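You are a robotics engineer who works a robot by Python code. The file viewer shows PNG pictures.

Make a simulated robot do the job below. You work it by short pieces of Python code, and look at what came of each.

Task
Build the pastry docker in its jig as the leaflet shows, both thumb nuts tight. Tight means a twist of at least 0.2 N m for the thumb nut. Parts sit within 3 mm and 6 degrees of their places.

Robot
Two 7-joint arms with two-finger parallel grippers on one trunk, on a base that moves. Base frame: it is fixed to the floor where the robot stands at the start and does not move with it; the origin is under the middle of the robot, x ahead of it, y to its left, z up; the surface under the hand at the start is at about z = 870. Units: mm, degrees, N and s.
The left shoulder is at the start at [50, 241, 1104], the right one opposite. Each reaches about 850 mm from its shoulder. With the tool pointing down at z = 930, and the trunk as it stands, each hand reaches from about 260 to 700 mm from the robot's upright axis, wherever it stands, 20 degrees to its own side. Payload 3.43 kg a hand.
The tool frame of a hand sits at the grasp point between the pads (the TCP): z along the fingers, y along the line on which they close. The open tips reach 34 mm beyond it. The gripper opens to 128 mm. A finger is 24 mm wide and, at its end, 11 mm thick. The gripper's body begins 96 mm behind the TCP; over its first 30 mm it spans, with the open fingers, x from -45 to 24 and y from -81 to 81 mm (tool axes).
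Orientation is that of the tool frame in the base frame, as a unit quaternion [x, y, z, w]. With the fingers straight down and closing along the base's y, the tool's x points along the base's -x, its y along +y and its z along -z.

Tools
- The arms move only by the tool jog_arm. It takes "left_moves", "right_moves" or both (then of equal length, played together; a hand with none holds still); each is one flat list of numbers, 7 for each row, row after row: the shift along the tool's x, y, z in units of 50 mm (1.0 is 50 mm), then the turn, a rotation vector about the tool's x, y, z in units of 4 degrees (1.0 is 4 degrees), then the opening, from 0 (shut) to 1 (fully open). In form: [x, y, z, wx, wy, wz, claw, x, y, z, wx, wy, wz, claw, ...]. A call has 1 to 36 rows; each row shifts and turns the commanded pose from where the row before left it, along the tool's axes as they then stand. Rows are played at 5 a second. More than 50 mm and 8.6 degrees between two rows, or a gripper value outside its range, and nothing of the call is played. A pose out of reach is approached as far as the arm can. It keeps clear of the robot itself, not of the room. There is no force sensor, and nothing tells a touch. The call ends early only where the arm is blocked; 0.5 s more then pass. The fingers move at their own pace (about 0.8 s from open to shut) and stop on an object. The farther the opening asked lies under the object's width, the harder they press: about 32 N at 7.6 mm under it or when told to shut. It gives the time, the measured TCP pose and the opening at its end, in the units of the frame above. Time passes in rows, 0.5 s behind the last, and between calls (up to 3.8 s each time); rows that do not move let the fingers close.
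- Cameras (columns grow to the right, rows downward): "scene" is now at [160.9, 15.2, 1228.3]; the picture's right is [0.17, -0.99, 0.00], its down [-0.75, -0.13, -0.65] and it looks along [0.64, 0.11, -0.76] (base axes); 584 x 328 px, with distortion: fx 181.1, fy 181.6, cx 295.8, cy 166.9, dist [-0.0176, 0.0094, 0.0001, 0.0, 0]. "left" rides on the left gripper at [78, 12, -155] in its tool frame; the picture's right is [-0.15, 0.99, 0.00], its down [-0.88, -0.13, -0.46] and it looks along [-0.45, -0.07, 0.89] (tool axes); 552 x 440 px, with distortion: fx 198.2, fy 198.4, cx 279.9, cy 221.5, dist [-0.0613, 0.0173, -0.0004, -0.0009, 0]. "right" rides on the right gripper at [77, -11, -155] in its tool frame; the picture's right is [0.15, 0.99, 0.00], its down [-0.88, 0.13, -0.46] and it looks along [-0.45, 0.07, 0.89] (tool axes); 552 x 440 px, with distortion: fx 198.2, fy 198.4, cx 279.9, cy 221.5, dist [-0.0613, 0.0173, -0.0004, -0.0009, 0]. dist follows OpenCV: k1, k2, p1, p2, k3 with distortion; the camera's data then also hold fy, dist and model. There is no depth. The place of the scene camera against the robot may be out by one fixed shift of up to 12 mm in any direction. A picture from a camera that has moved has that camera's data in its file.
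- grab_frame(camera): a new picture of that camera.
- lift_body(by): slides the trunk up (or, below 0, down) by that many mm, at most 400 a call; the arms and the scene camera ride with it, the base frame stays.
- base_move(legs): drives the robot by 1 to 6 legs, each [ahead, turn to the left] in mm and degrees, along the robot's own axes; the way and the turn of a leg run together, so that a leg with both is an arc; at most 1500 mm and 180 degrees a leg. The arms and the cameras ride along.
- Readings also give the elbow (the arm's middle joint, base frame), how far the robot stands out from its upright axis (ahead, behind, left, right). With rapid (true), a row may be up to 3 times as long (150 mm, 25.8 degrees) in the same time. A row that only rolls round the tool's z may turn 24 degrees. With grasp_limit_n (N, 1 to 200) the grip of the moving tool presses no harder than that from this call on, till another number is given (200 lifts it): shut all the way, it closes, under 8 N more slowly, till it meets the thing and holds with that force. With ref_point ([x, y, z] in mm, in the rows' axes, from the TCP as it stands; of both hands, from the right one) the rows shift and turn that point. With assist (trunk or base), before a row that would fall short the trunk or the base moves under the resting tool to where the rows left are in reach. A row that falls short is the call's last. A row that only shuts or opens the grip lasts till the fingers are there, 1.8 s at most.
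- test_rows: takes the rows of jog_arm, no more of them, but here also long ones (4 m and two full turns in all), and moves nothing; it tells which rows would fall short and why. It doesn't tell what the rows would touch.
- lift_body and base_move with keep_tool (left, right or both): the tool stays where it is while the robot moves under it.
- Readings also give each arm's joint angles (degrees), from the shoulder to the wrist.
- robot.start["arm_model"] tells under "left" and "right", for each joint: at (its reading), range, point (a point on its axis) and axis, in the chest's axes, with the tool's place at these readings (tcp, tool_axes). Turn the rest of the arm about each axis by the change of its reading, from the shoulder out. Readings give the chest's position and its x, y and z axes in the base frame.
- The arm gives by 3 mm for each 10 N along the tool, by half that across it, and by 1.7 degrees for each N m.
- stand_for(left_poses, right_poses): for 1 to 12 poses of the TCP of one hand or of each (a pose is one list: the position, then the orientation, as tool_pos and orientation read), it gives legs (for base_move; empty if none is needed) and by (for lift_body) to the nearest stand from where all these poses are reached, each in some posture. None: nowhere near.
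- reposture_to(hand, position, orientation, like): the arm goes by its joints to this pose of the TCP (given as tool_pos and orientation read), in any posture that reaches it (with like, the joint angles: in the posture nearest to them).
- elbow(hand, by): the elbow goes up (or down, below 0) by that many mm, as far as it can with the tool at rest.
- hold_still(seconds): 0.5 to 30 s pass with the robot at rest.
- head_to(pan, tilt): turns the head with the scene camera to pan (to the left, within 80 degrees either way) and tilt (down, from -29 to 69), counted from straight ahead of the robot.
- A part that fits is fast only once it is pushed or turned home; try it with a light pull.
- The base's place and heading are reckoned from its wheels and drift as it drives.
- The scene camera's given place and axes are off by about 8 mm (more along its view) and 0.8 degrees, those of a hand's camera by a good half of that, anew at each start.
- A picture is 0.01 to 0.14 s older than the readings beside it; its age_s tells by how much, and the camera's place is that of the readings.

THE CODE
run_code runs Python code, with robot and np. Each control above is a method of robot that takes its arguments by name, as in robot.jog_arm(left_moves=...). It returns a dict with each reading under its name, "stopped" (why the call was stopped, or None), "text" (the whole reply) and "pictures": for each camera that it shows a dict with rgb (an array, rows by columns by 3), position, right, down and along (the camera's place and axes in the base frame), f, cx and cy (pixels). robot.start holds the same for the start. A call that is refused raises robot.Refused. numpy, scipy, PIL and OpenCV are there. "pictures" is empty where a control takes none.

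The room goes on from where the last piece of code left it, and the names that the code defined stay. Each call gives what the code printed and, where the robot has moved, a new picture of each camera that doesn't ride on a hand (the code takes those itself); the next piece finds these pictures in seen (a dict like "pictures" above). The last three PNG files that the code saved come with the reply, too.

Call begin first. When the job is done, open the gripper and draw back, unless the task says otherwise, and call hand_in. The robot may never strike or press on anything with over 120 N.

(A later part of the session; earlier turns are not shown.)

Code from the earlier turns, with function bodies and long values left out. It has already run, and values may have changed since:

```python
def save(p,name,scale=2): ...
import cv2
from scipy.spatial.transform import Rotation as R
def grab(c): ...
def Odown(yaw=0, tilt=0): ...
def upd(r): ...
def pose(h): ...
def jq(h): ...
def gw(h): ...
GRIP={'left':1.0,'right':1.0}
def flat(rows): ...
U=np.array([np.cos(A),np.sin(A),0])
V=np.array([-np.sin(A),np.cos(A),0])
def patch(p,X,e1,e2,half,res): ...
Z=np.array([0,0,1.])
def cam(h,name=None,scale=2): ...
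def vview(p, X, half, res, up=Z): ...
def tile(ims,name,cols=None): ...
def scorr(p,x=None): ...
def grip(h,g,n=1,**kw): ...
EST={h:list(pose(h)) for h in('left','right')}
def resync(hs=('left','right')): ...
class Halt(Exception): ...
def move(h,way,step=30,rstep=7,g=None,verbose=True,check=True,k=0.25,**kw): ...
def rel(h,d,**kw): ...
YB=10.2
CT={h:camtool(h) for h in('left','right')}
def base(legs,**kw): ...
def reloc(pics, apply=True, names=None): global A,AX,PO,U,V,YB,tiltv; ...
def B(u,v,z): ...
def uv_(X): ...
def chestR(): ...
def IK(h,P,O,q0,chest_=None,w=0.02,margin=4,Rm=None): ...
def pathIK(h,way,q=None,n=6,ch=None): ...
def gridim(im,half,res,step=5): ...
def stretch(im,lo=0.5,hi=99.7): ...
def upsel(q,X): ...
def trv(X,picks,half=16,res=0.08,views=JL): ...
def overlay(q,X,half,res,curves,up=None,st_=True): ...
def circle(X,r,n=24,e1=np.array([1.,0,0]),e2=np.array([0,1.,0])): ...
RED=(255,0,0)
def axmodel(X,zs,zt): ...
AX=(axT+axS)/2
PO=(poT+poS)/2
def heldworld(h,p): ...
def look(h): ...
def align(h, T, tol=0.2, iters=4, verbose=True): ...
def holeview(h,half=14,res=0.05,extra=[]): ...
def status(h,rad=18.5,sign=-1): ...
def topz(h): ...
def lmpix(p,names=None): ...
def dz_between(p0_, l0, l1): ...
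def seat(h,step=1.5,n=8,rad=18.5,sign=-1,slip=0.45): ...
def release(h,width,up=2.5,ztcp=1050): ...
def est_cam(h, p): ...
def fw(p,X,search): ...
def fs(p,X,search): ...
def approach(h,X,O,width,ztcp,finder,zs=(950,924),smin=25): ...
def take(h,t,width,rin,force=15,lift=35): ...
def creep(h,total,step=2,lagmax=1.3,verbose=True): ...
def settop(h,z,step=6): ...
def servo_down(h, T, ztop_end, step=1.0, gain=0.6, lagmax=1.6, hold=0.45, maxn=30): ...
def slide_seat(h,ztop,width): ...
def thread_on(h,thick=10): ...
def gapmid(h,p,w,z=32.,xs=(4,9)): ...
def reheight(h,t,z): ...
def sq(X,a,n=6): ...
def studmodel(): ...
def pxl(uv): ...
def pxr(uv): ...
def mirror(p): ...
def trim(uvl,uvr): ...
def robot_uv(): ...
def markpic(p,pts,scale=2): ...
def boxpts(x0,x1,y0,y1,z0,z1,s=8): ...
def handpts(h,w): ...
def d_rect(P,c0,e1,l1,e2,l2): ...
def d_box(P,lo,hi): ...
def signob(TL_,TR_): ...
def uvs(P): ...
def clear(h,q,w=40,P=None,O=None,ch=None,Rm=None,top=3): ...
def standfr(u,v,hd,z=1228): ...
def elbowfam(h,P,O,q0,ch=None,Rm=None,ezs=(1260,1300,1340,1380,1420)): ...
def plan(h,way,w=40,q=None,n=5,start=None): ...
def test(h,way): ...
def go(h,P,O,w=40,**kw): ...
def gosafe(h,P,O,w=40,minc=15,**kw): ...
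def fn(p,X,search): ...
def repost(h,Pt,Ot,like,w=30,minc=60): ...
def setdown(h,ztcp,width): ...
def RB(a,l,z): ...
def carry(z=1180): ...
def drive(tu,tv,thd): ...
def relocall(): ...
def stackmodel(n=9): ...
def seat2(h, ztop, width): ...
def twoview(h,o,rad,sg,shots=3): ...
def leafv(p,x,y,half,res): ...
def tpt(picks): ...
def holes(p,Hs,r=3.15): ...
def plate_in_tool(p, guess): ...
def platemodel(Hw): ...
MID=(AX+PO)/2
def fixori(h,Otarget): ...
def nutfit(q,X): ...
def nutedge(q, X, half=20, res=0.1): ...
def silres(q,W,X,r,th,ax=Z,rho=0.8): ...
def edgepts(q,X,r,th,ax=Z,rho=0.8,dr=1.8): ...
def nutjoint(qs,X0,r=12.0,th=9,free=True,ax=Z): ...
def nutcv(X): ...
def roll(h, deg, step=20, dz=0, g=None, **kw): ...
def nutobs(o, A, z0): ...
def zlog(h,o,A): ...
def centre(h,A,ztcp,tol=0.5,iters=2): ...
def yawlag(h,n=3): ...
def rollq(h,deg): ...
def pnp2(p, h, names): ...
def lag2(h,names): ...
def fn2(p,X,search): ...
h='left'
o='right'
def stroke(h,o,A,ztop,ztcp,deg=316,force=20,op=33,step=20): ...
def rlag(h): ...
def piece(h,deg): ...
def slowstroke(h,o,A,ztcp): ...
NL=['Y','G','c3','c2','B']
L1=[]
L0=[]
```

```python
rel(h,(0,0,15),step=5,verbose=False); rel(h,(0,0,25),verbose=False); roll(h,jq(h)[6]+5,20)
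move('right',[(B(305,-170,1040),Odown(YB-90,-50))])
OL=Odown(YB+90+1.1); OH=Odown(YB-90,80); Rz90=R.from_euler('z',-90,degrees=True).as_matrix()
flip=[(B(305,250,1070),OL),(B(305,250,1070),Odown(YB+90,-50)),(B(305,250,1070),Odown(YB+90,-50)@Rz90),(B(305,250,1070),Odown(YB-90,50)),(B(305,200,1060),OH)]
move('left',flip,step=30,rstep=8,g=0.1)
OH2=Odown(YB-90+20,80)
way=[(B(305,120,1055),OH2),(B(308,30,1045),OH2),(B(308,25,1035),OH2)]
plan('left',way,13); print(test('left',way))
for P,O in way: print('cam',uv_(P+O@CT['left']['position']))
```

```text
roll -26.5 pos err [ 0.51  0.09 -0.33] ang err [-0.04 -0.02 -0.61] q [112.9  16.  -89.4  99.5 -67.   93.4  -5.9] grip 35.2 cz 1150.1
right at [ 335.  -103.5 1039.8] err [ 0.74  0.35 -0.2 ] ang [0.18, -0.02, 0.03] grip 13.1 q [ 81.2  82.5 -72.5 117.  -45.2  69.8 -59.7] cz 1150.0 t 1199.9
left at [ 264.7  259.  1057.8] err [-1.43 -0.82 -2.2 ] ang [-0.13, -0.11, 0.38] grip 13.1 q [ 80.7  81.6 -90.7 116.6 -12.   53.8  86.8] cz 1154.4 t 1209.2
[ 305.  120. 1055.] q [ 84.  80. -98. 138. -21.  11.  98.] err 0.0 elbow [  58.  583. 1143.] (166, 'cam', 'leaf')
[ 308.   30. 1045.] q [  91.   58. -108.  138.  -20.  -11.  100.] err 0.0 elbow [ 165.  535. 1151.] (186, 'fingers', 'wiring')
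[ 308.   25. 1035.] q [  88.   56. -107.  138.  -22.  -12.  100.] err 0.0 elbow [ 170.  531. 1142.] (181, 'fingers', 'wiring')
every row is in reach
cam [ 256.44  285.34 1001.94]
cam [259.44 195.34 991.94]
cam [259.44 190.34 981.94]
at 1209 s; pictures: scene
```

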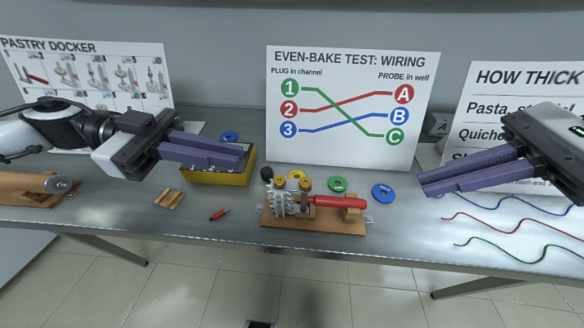

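```python
move('left',way,step=18)
def sideshot(half=45,res=0.05,zc=984):
    qo=cam('left'); X=MID.copy(); X[2]=zc; im=vview(qo,X,half,res,Z)[0]; im=(255*(im/255.)**0.7).astype('u1'); n=im.shape[0]
    return stretch(im[int(n*0.27):int(n*0.73)]),qo
im,qo=sideshot(35,0.04); print(uv_(qo['position'])); tile([im],'v',1); save(qo,'l.png',2)
```

```text
left at [ 302.9   89.8 1036.8] err [1.6  1.43 1.8 ] ang [0.35, -0.03, 0.09] grip 13.1 q [  91.4   56.  -110.5  137.6  -27.   -13.   105.5] cz 1154.4 t 1212.1
[257.98 190.87 983.74]
at 1212 s; pictures: scene, v.png, l.png
```

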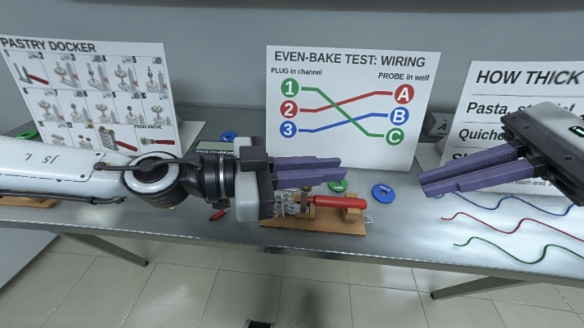

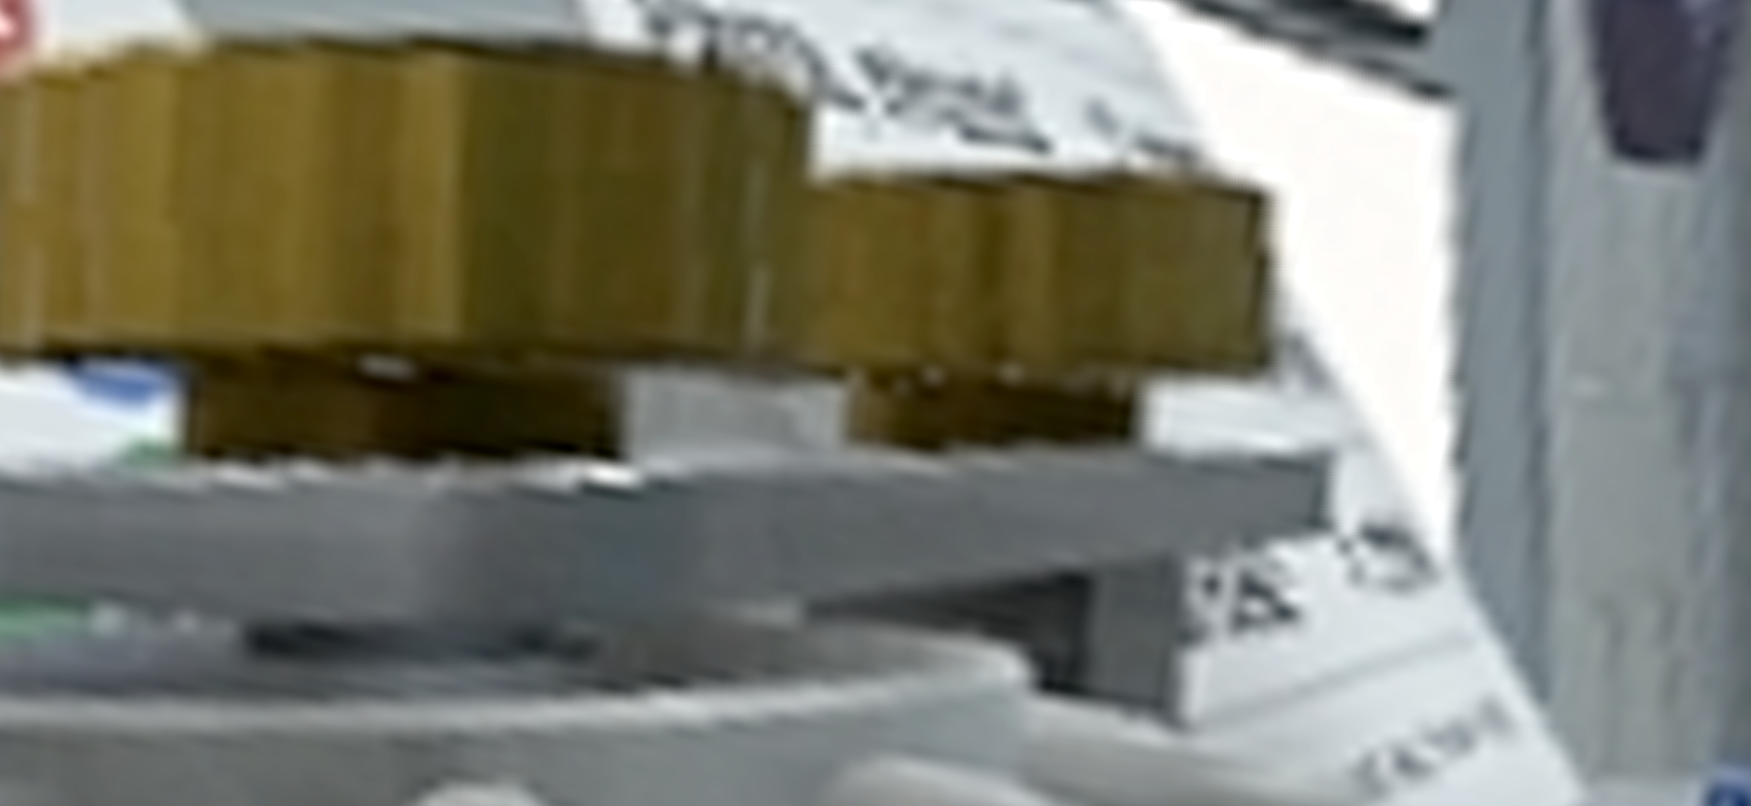

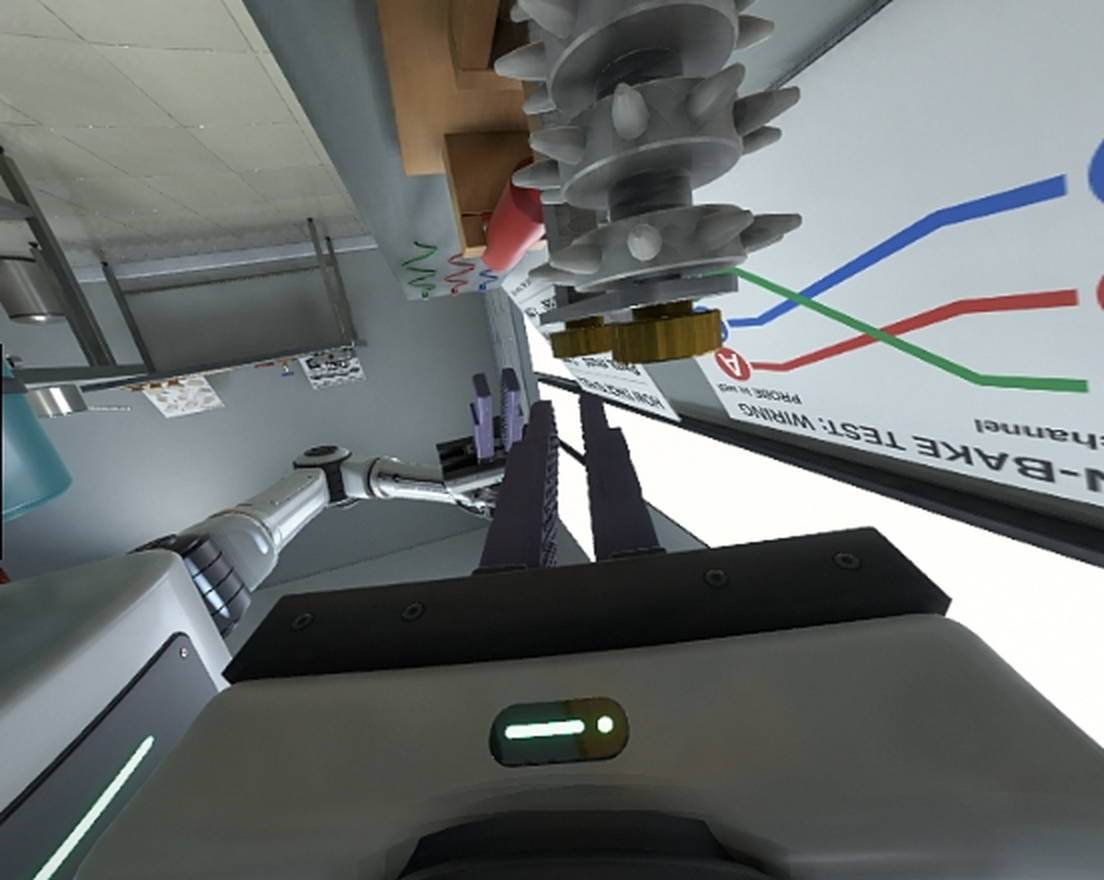

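```python
move('left',[way[1],way[0],(B(305,230,1070),OH)],step=18,verbose=False)
move('left',[(B(305,300,1075),Odown(YB-90,50)),(B(305,300,1075),Odown(YB+90,-50)@Rz90),(B(305,300,1075),Odown(YB+90,-50)),(B(300,360,1075),OL)],step=30,rstep=8)
h='right'; OI=Odown(YB-90+1.1)
move(h,[(B(310,-80,1065),OI),(PO+Z*(1062-991.5),OI)],step=30,g=35/128); move(h,[(PO+Z*(1036-991.5),OI)],step=10,verbose=False)
q=look(h); print(q['n'],list(lmpix(q['raw']).keys())); centre(h,PO,1036)
q=look(h); X=PO+Z*2.5; tile([overlay(q,X,35,0.08,nutcv(X),U)],'v',1)
```

```text
left at [ 232.2  415.5 1076. ] err [ 0.45 -0.66  1.  ] ang [-0.06, -0.25, -0.11] grip 13.1 q [101.1  67.8 -72.1 115.7 -73.  113.  -37.3] cz 1156.2 t 1222.8
right at [ 299.2  119.9 1060.5] err [ 0.11  1.26 -1.5 ] ang [-0.16, -0.02, 0.31] grip 35.1 q [107.5  11.2 -82.9  96.3 -71.7  98.3  -3.6] cz 1153.0 t 1225.9
4 ['Y', 's3', 'c3', 'c2']
   centre err [ 0.54 -0.36  0.03] n 4 tcp z 1036.0
at 1228 s; pictures: scene, v.png
```

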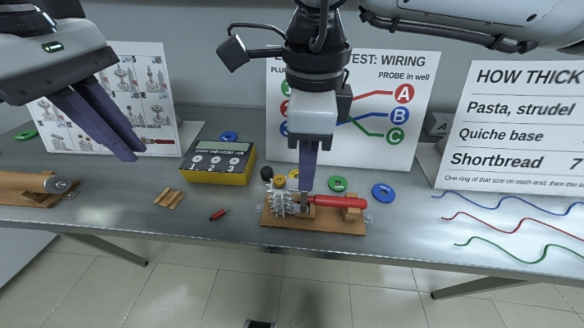

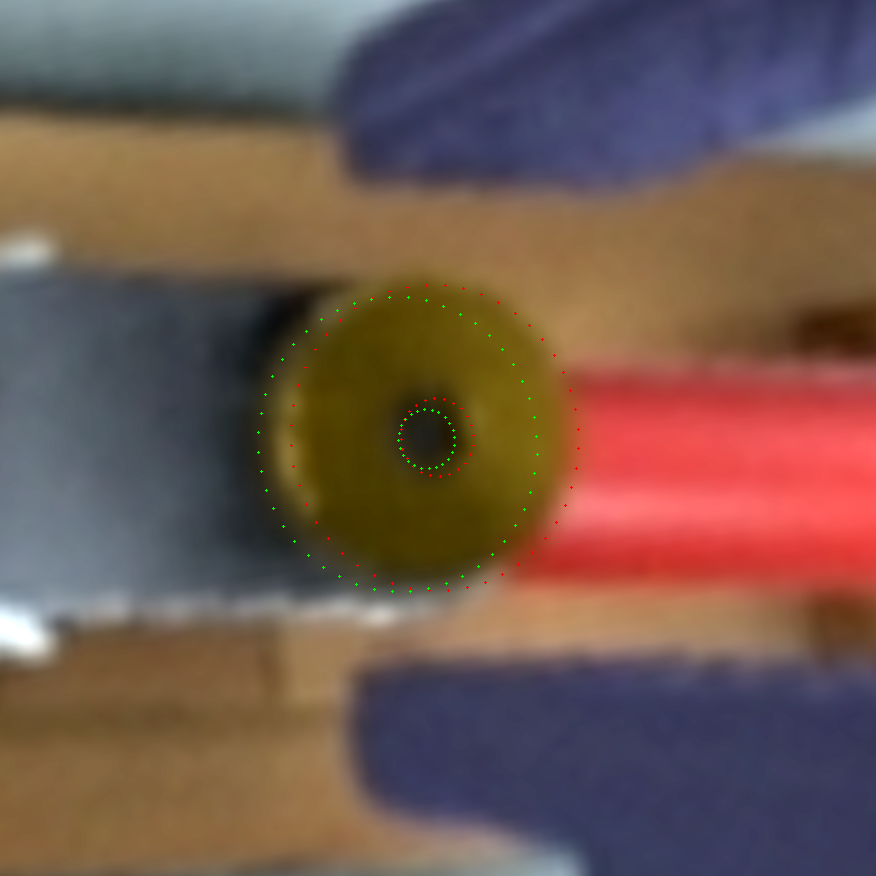

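```python
rel(h,(0,0,-17),step=4,verbose=False); centre(h,PO,1017.3,0.4,3)
def sweep(h,names,n,step,maxlag=2.0,show=False):
    L=[]
    for i in range(n):
        rollq(h,step); l=lag2(h,names); L.append(list(l)+[gw(h),jq(h)[6]])
        if l[2]>maxlag: break
    L=np.array(L); print(' pnp ',L[:,0].round(2)); print(' n   ',L[:,1]); print(' read',L[:,2].round(2)); print(' grip',L[:,3]); print(' means',L[1:,0].mean().round(2),L[1:,2].mean().round(2),'j7',L[0,4],L[-1,4]); return L
NM=['Y','s2','s3','c3','c2','G']
rollq(h,-26); rollq(h,1); print('open'); B0=sweep(h,NM,8,5)
rollq(h,-41); rollq(h,1); grip(h,0,1,grasp_limit_n=27); print('gripped',grip(h,0,2)); B1=sweep(h,NM,16,3,1.6)
grip(h,35/128,2)
```

```text
centre: no landmarks
open
 pnp  [ 0.13 -0.02  0.51 -0.02 -0.01  0.19  0.29  0.18]
 n    [5. 4. 4. 3. 2. 2. 2. 2.]
 read [-0.12 -0.15  0.21 -0.13 -0.2  -0.16  0.14 -0.05]
 grip [35.1 35.1 35.1 35.1 35.1 35.1 35.1 35.1]
 means 0.16 -0.05 j7 -21.6 12.9
gripped 24.1
 pnp  [0.08 0.29 0.24 0.8  0.72 0.75 0.59 0.71 0.92 0.66 0.97 0.55 0.39 0.26 0.66 0.25]
 n    [5. 5. 4. 4. 4. 4. 3. 3. 2. 2. 2. 2. 3. 3. 3. 3.]
 read [-0.27 -0.14 -0.07  0.77  0.53  0.48  0.2   0.43  0.58  0.33  0.65  0.49  0.25  0.09  0.33  0.07]
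 grip [23.3 23.  23.1 23.1 23.1 23.2 23.4 23.9 24.1 24.4 24.1 24.2 24.5 24.8 24.5 24.5]
 means 0.58 0.33 j7 -23.3 20.6
at 1257 s; pictures: scene
```

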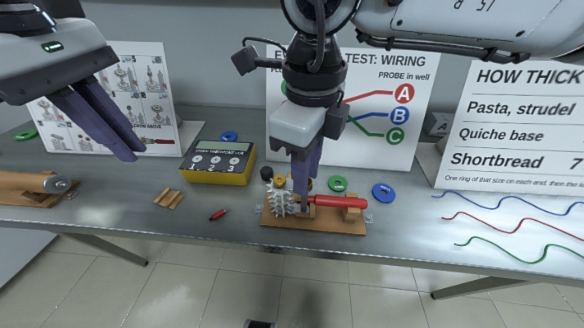

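```python
rel(h,(0,0,16),step=5,verbose=False); rel(h,(0,0,8),verbose=False); roll(h,-24,12)
move(h,[(AX+Z*(1040-991.5),OI)],step=15); centre(h,AX,1036); 
q=look(h); X=AX+Z*2.5; tile([overlay(q,X,35,0.08,nutcv(X),U)],'v',1)
rel(h,(0,0,-17),step=4,verbose=False); centre(h,AX,1017.5,0.4,3)
NM=['Y','s2','s3','c3']
rollq(h,-21); rollq(h,1); print('open'); A0=sweep(h,NM,6,5)
rollq(h,-31); rollq(h,1); grip(h,0,1,grasp_limit_n=27); print('gripped',grip(h,0,2)); A1=sweep(h,NM,12,3,1.6)
grip(h,35/128,2)
```

```text
roll -24 pos err [1.42 0.77 0.15] ang err [-0.26  0.09 -0.02] q [105.2  11.6 -83.3  98.  -74.   97.3  -3.5] grip 35.6 cz 1152.8
right at [ 288.5  168.8 1040. ] err [-0.44  1.44  0.  ] ang [-0.14, -0.18, 0.06] grip 35.6 q [105.4   2.2 -84.1  89.4 -74.7  96.6  -1.9] cz 1152.8 t 1261.1
   centre err [-0.32  0.05 -0.63] n 5 tcp z 1036.6
   centre err [-0.17 -0.52  0.5 ] n 4 tcp z 1017.0
open
 pnp  [ 0.1   0.22  0.26  0.13  0.06 -0.12]
 n    [3. 3. 4. 3. 3. 3.]
 read [-0.17 -0.12 -0.15 -0.12 -0.24 -0.43]
 grip [35.6 35.6 35.6 35.6 35.6 35.6]
 means 0.11 -0.21 j7 -15.9 9.0
gripped 24.2
 pnp  [ 0.56  0.36  0.59  0.36  0.29  0.09 -0.08  0.31  0.23  0.7   1.    0.62]
 n    [3. 3. 4. 4. 4. 4. 3. 3. 3. 3. 3. 3.]
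 read [ 0.45  0.11  0.37  0.06 -0.05 -0.08 -0.18  0.14 -0.11  0.38  0.63  0.46]
 grip [24.2 24.7 24.3 24.3 24.4 23.9 23.5 23.5 23.4 22.9 23.2 23.2]
 means 0.41 0.16 j7 -18.5 14.4
at 1290 s; pictures: scene, v.png
```

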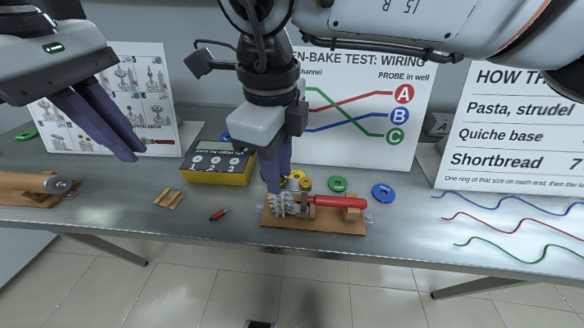

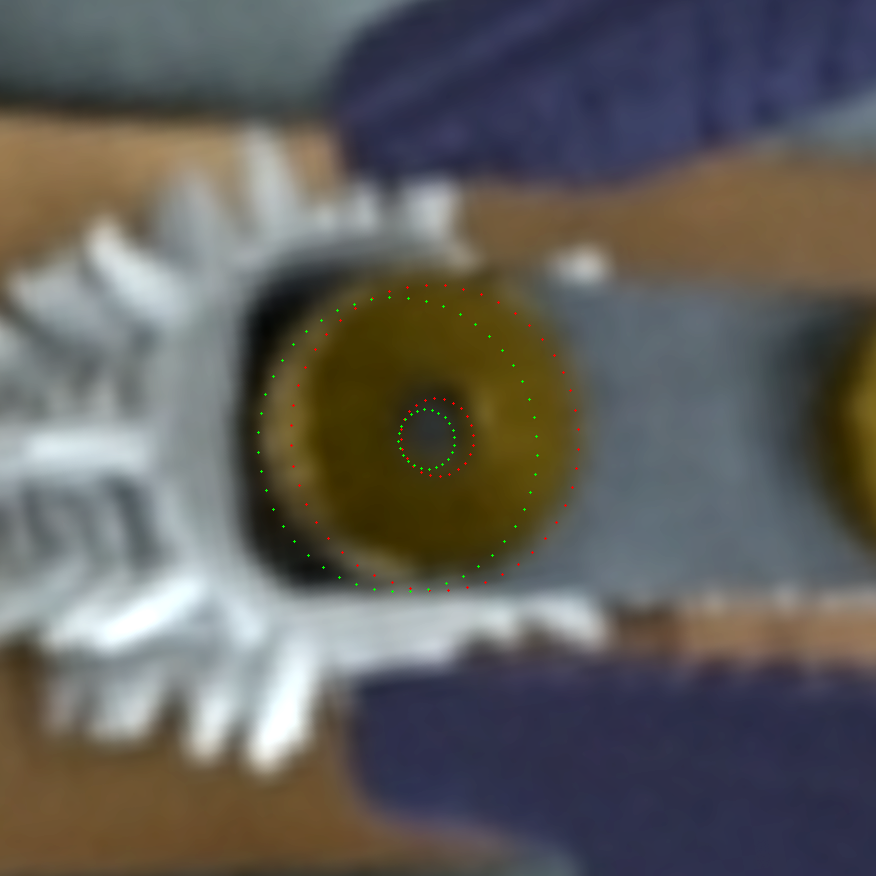

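```python
rel(h,(0,0,16),step=5,verbose=False); rel(h,(0,0,30),verbose=False); roll(h,-18,12)
move('right',[(B(320,-190,1090),OI)],g=0.6)
move('left',[(B(322,182,1045),OL)],g=0.6); qa=look('left')
move('left',[(B(300,260,1060),OL),(B(215,200,1010),Odown(YB+125,-40))],step=25); qb=look('left'); save(qb['raw'],'l.png',2)
tile([overlay(qa,AX-Z*10,45,0.1,[(np.array([AX+Z*-20+s*V for s in np.linspace(-60,40,50)]),RED)],U),stretch(vview(qb,MID-Z*55,80,0.178,Z)[0])],'v',2)
```

```text
roll -18 pos err [-1.17  1.34  0.96] ang err [-0.25 -0.31 -0.24] q [107.3   1.9 -81.9  87.8 -73.1  99.2  -4.4] grip 35.6 cz 1153.5
right at [ 351.  -118.6 1090.2] err [-1.69  2.15  0.2 ] ang [0.0, 0.0, -0.27] grip 77.0 q [112.8  53.4 -84.3 112.4 -67.5 106.5 -27.5] cz 1153.7 t 1295.0
left at [ 286.3  245.6 1044. ] err [ 0.15  0.34 -1.  ] ang [0.16, 0.02, 0.06] grip 76.3 q [102.7  38.  -80.8 112.1 -74.  102.  -12.6] cz 1154.0 t 1296.8
Traceback (most recent call last):
  File "code185", line 4, in <module>
    move('left',[(B(300,260,1060),OL),(B(215,200,1010),Odown(YB+125,-40))],step=25); qb=look('left'); save(qb['raw'],'l.png',2)
    ~~~~^^^^^^^^^^^^^^^^^^^^^^^^^^^^^^^^^^^^^^^^^^^^^^^^^^^^^^^^^^^^^^^^^^^^^^^^^^^
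  File "code29", line 21, in move
    if 'every row is in reach' not in t: raise Halt(t)
                                         ^^^^^^^^^^^^^
Halt: left hand would fall short: row 2 (row 2: joint 4 at its end (1 is at the shoulder); short by 41.0 mm and 18.0 degrees; the last pose is in reach with the trunk moved by -150.0 mm; with assist the robot looks for a place from which the rows are in reach)
at 1297 s; pictures: scene
```

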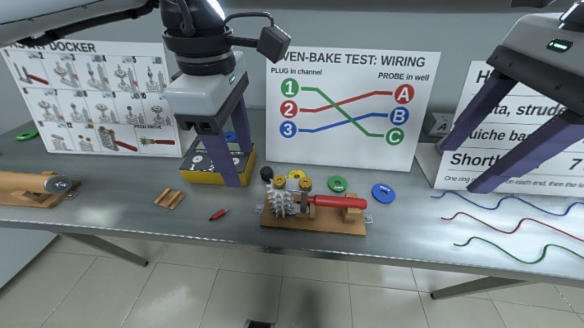

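```python
move('left',[(B(290,250,1060),OL),(B(270,230,1000),Odown(YB+100,-50))],step=25); qb=look('left')
tile([overlay(qa,AX-Z*10,45,0.1,[(np.array([AX+Z*-20+s*V for s in np.linspace(-60,40,50)]),RED)],U),stretch(vview(qb,MID-Z*55,80,0.178,Z)[0])],'v',2)
move('left',[(B(290,300,1080),OL),(B(360,480,1060),Odown(YB+130,0))],step=30); qc=cam('left')
TLp=B(571.5,867,1136.5); TRp=B(599,447.5,1137); e1=(TRp-TLp)/np.linalg.norm(TRp-TLp); nn=np.array([-e1[1],e1[0],0]); nn*=np.sign(nn@U); dn=-nn*0.5-Z*0.866
im,ok,P_=patch(qc,TLp+e1*295+dn*245,e1,dn,130,0.2); tile([stretch(np.clip(im,0,255).astype('u1')[350:1000])],'w',1)
```

```text
left at [ 225.1  280.3 1000.1] err [-1.1  -2.56  0.1 ] ang [-0.18, -0.2, 0.24] grip 76.3 q [ 76.5  90.4 -77.7 132.9 -54.1  51.8 -51.1] cz 1156.9 t 1299.6
left at [ 270.7  544.5 1060.6] err [ 2.08 -0.66  0.6 ] ang [0.19, 0.18, 0.23] grip 76.3 q [104.5  71.  -81.8  93.1 -83.7 111.7 -26.5] cz 1151.7 t 1303.1
at 1303 s; pictures: scene, v.png, w.png
```

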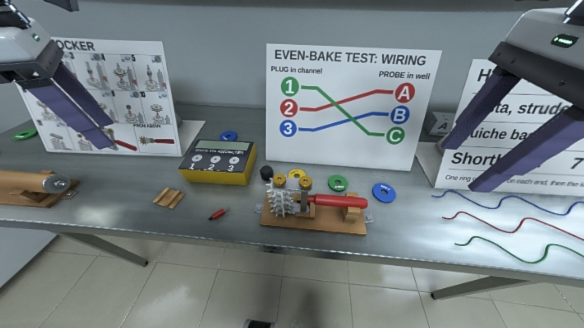

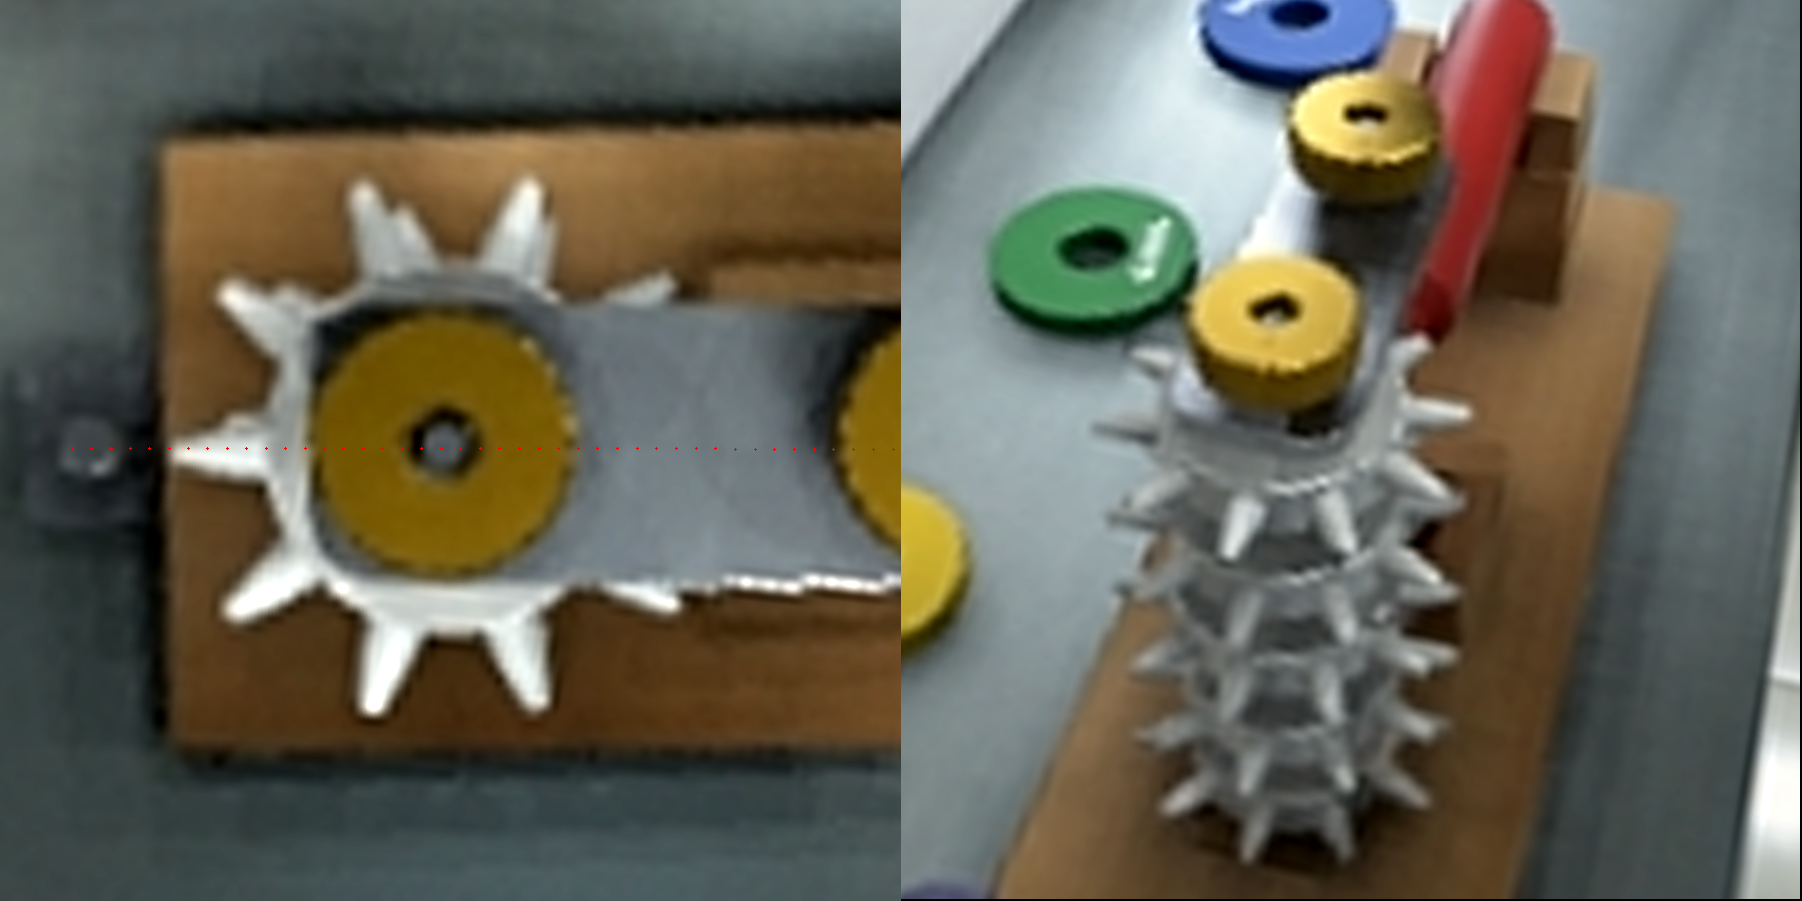

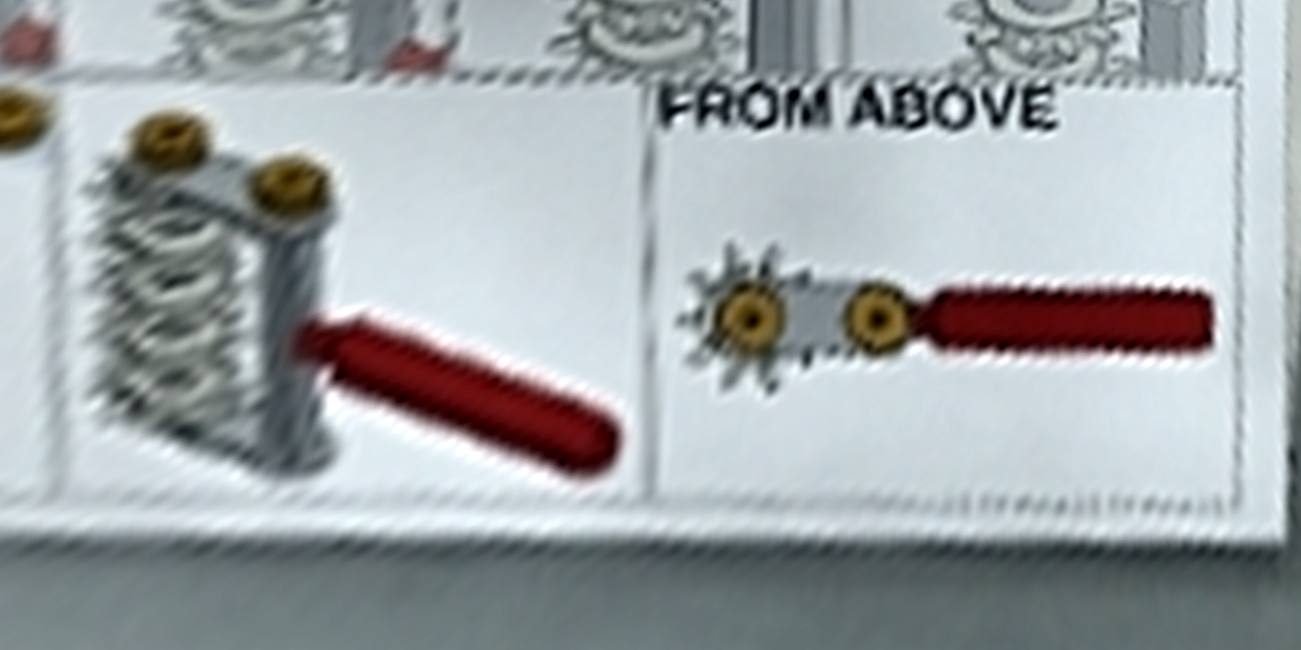

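```python
move('left',[(B(290,380,1090),Odown(YB+110,0))],g=1.0); move('right',[(B(290,-280,1090),Odown(YB-110,0))],g=1.0)
r=upd(robot.lift_body(by=60.)); resync(); r=upd(robot.hold_still(seconds=2)); print(gw('left'),gw('right'))
robot.head_to(pan=8,tilt=48); ps=scorr(grab('scene')); reloc([ps],False)
s0=robot.start['pictures']['scene']['rgb']
tile([cv2.resize(s0,None,fx=2.5,fy=2.5,interpolation=cv2.INTER_CUBIC),cv2.resize(ps['rgb'],None,fx=2.5,fy=2.5,interpolation=cv2.INTER_CUBIC)],'w',1)
```

```text
left at [ 218.4  433.2 1090.8] err [ 0.16 -0.78  0.8 ] ang [0.04, -0.16, 0.15] grip 127.6 q [111.   70.5 -79.2 114.2 -69.8 114.4 -21.5] cz 1149.0 t 1304.4
right at [ 338.5 -216.5 1091.6] err [-1.28 -1.77  1.6 ] ang [0.15, -0.17, -0.27] grip 127.9 q [115.6  69.9 -84.1 115.9 -67.8 112.2 -18.4] cz 1149.0 t 1306.1
127.6 127.9
reloc 8 [ 0.39  0.67 -0.19] rms px 0.07
at 1310 s; pictures: scene, w.png
```

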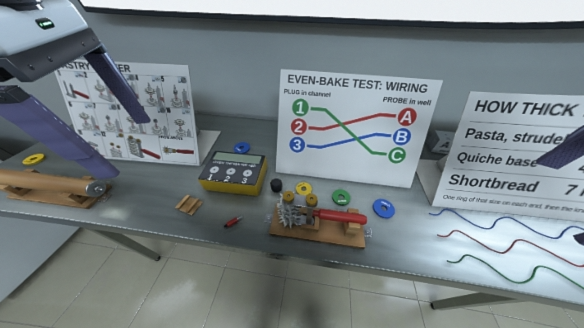

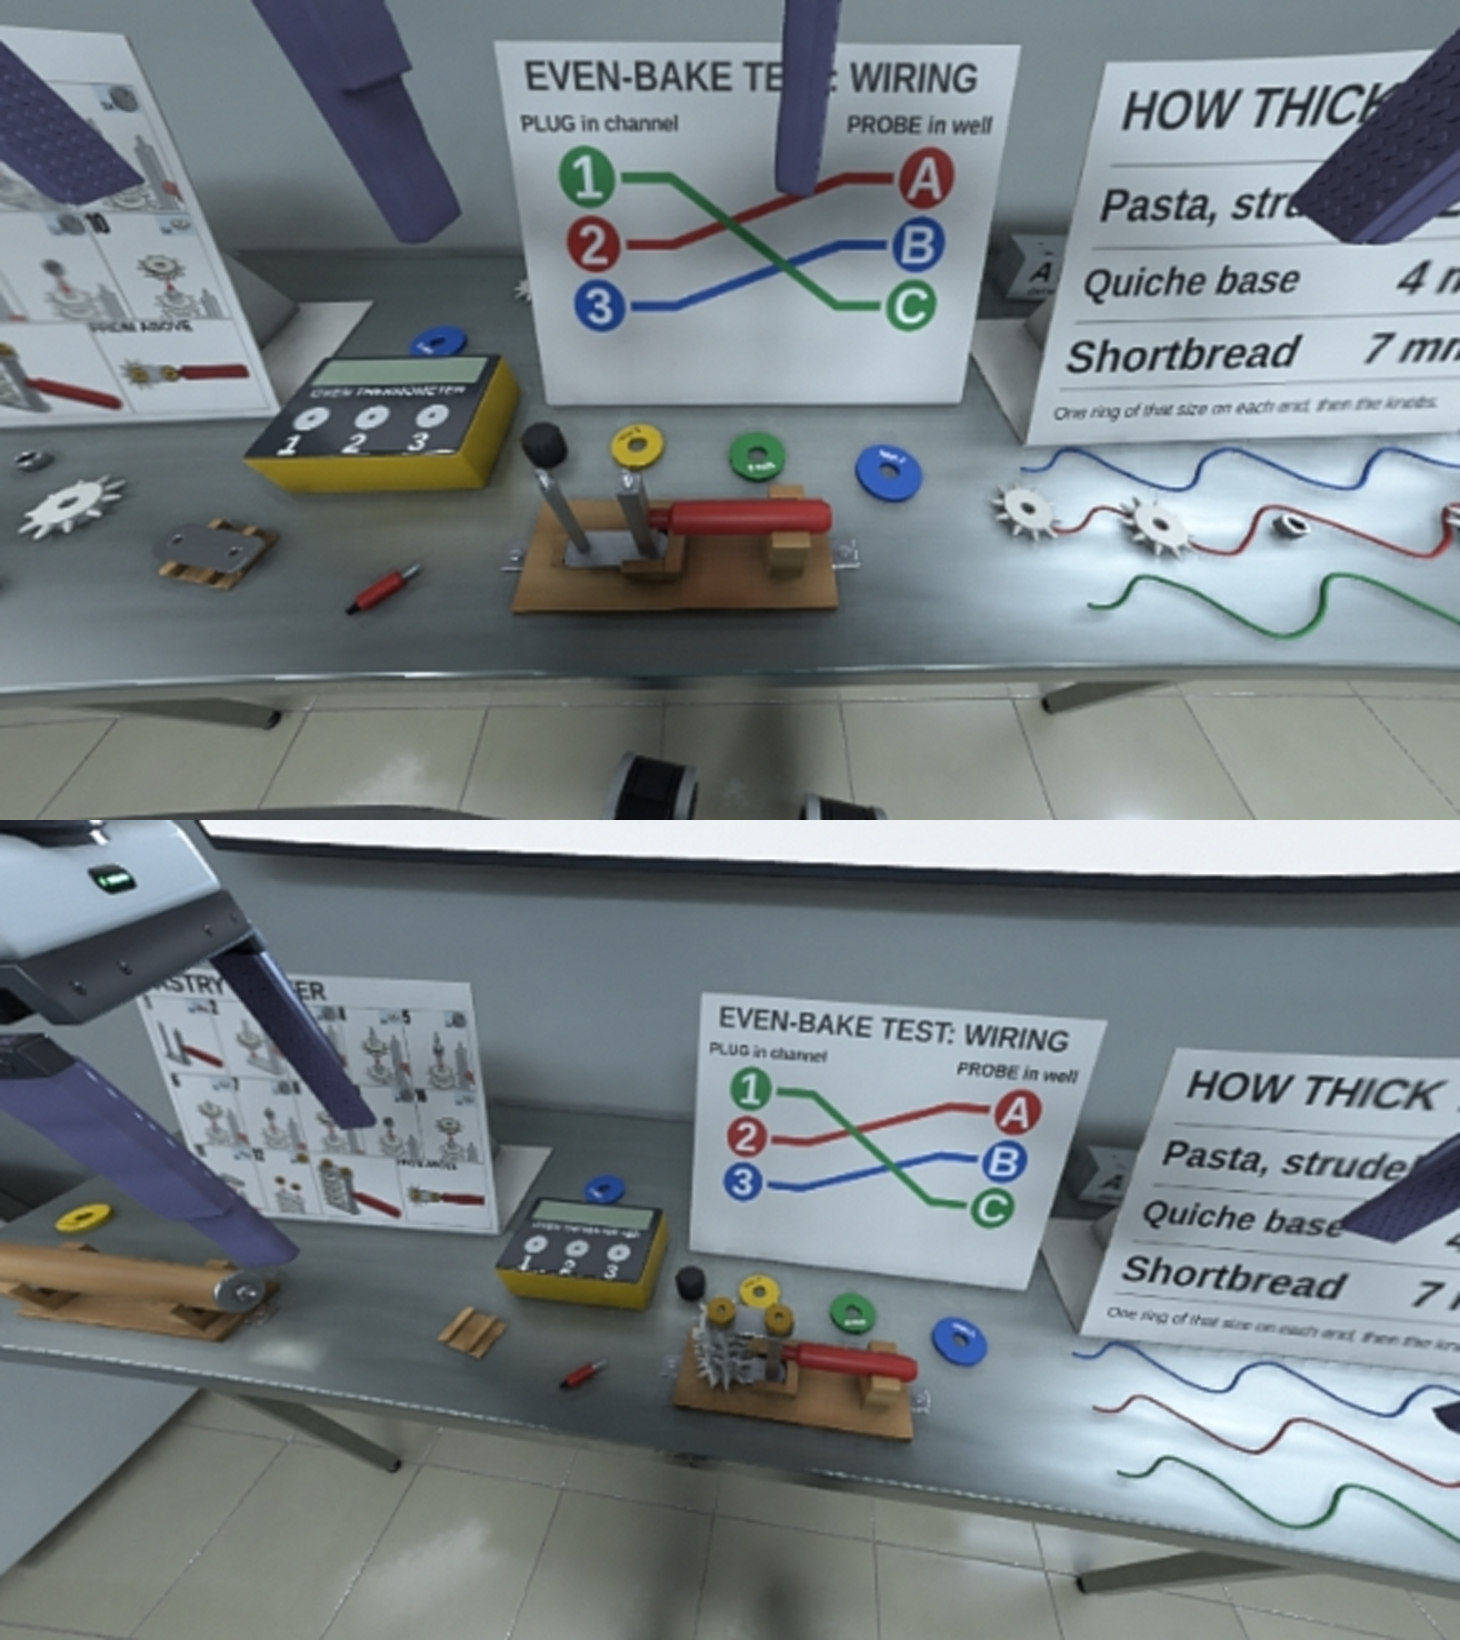

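Request:
hand_in()

```text
Handed in.
```

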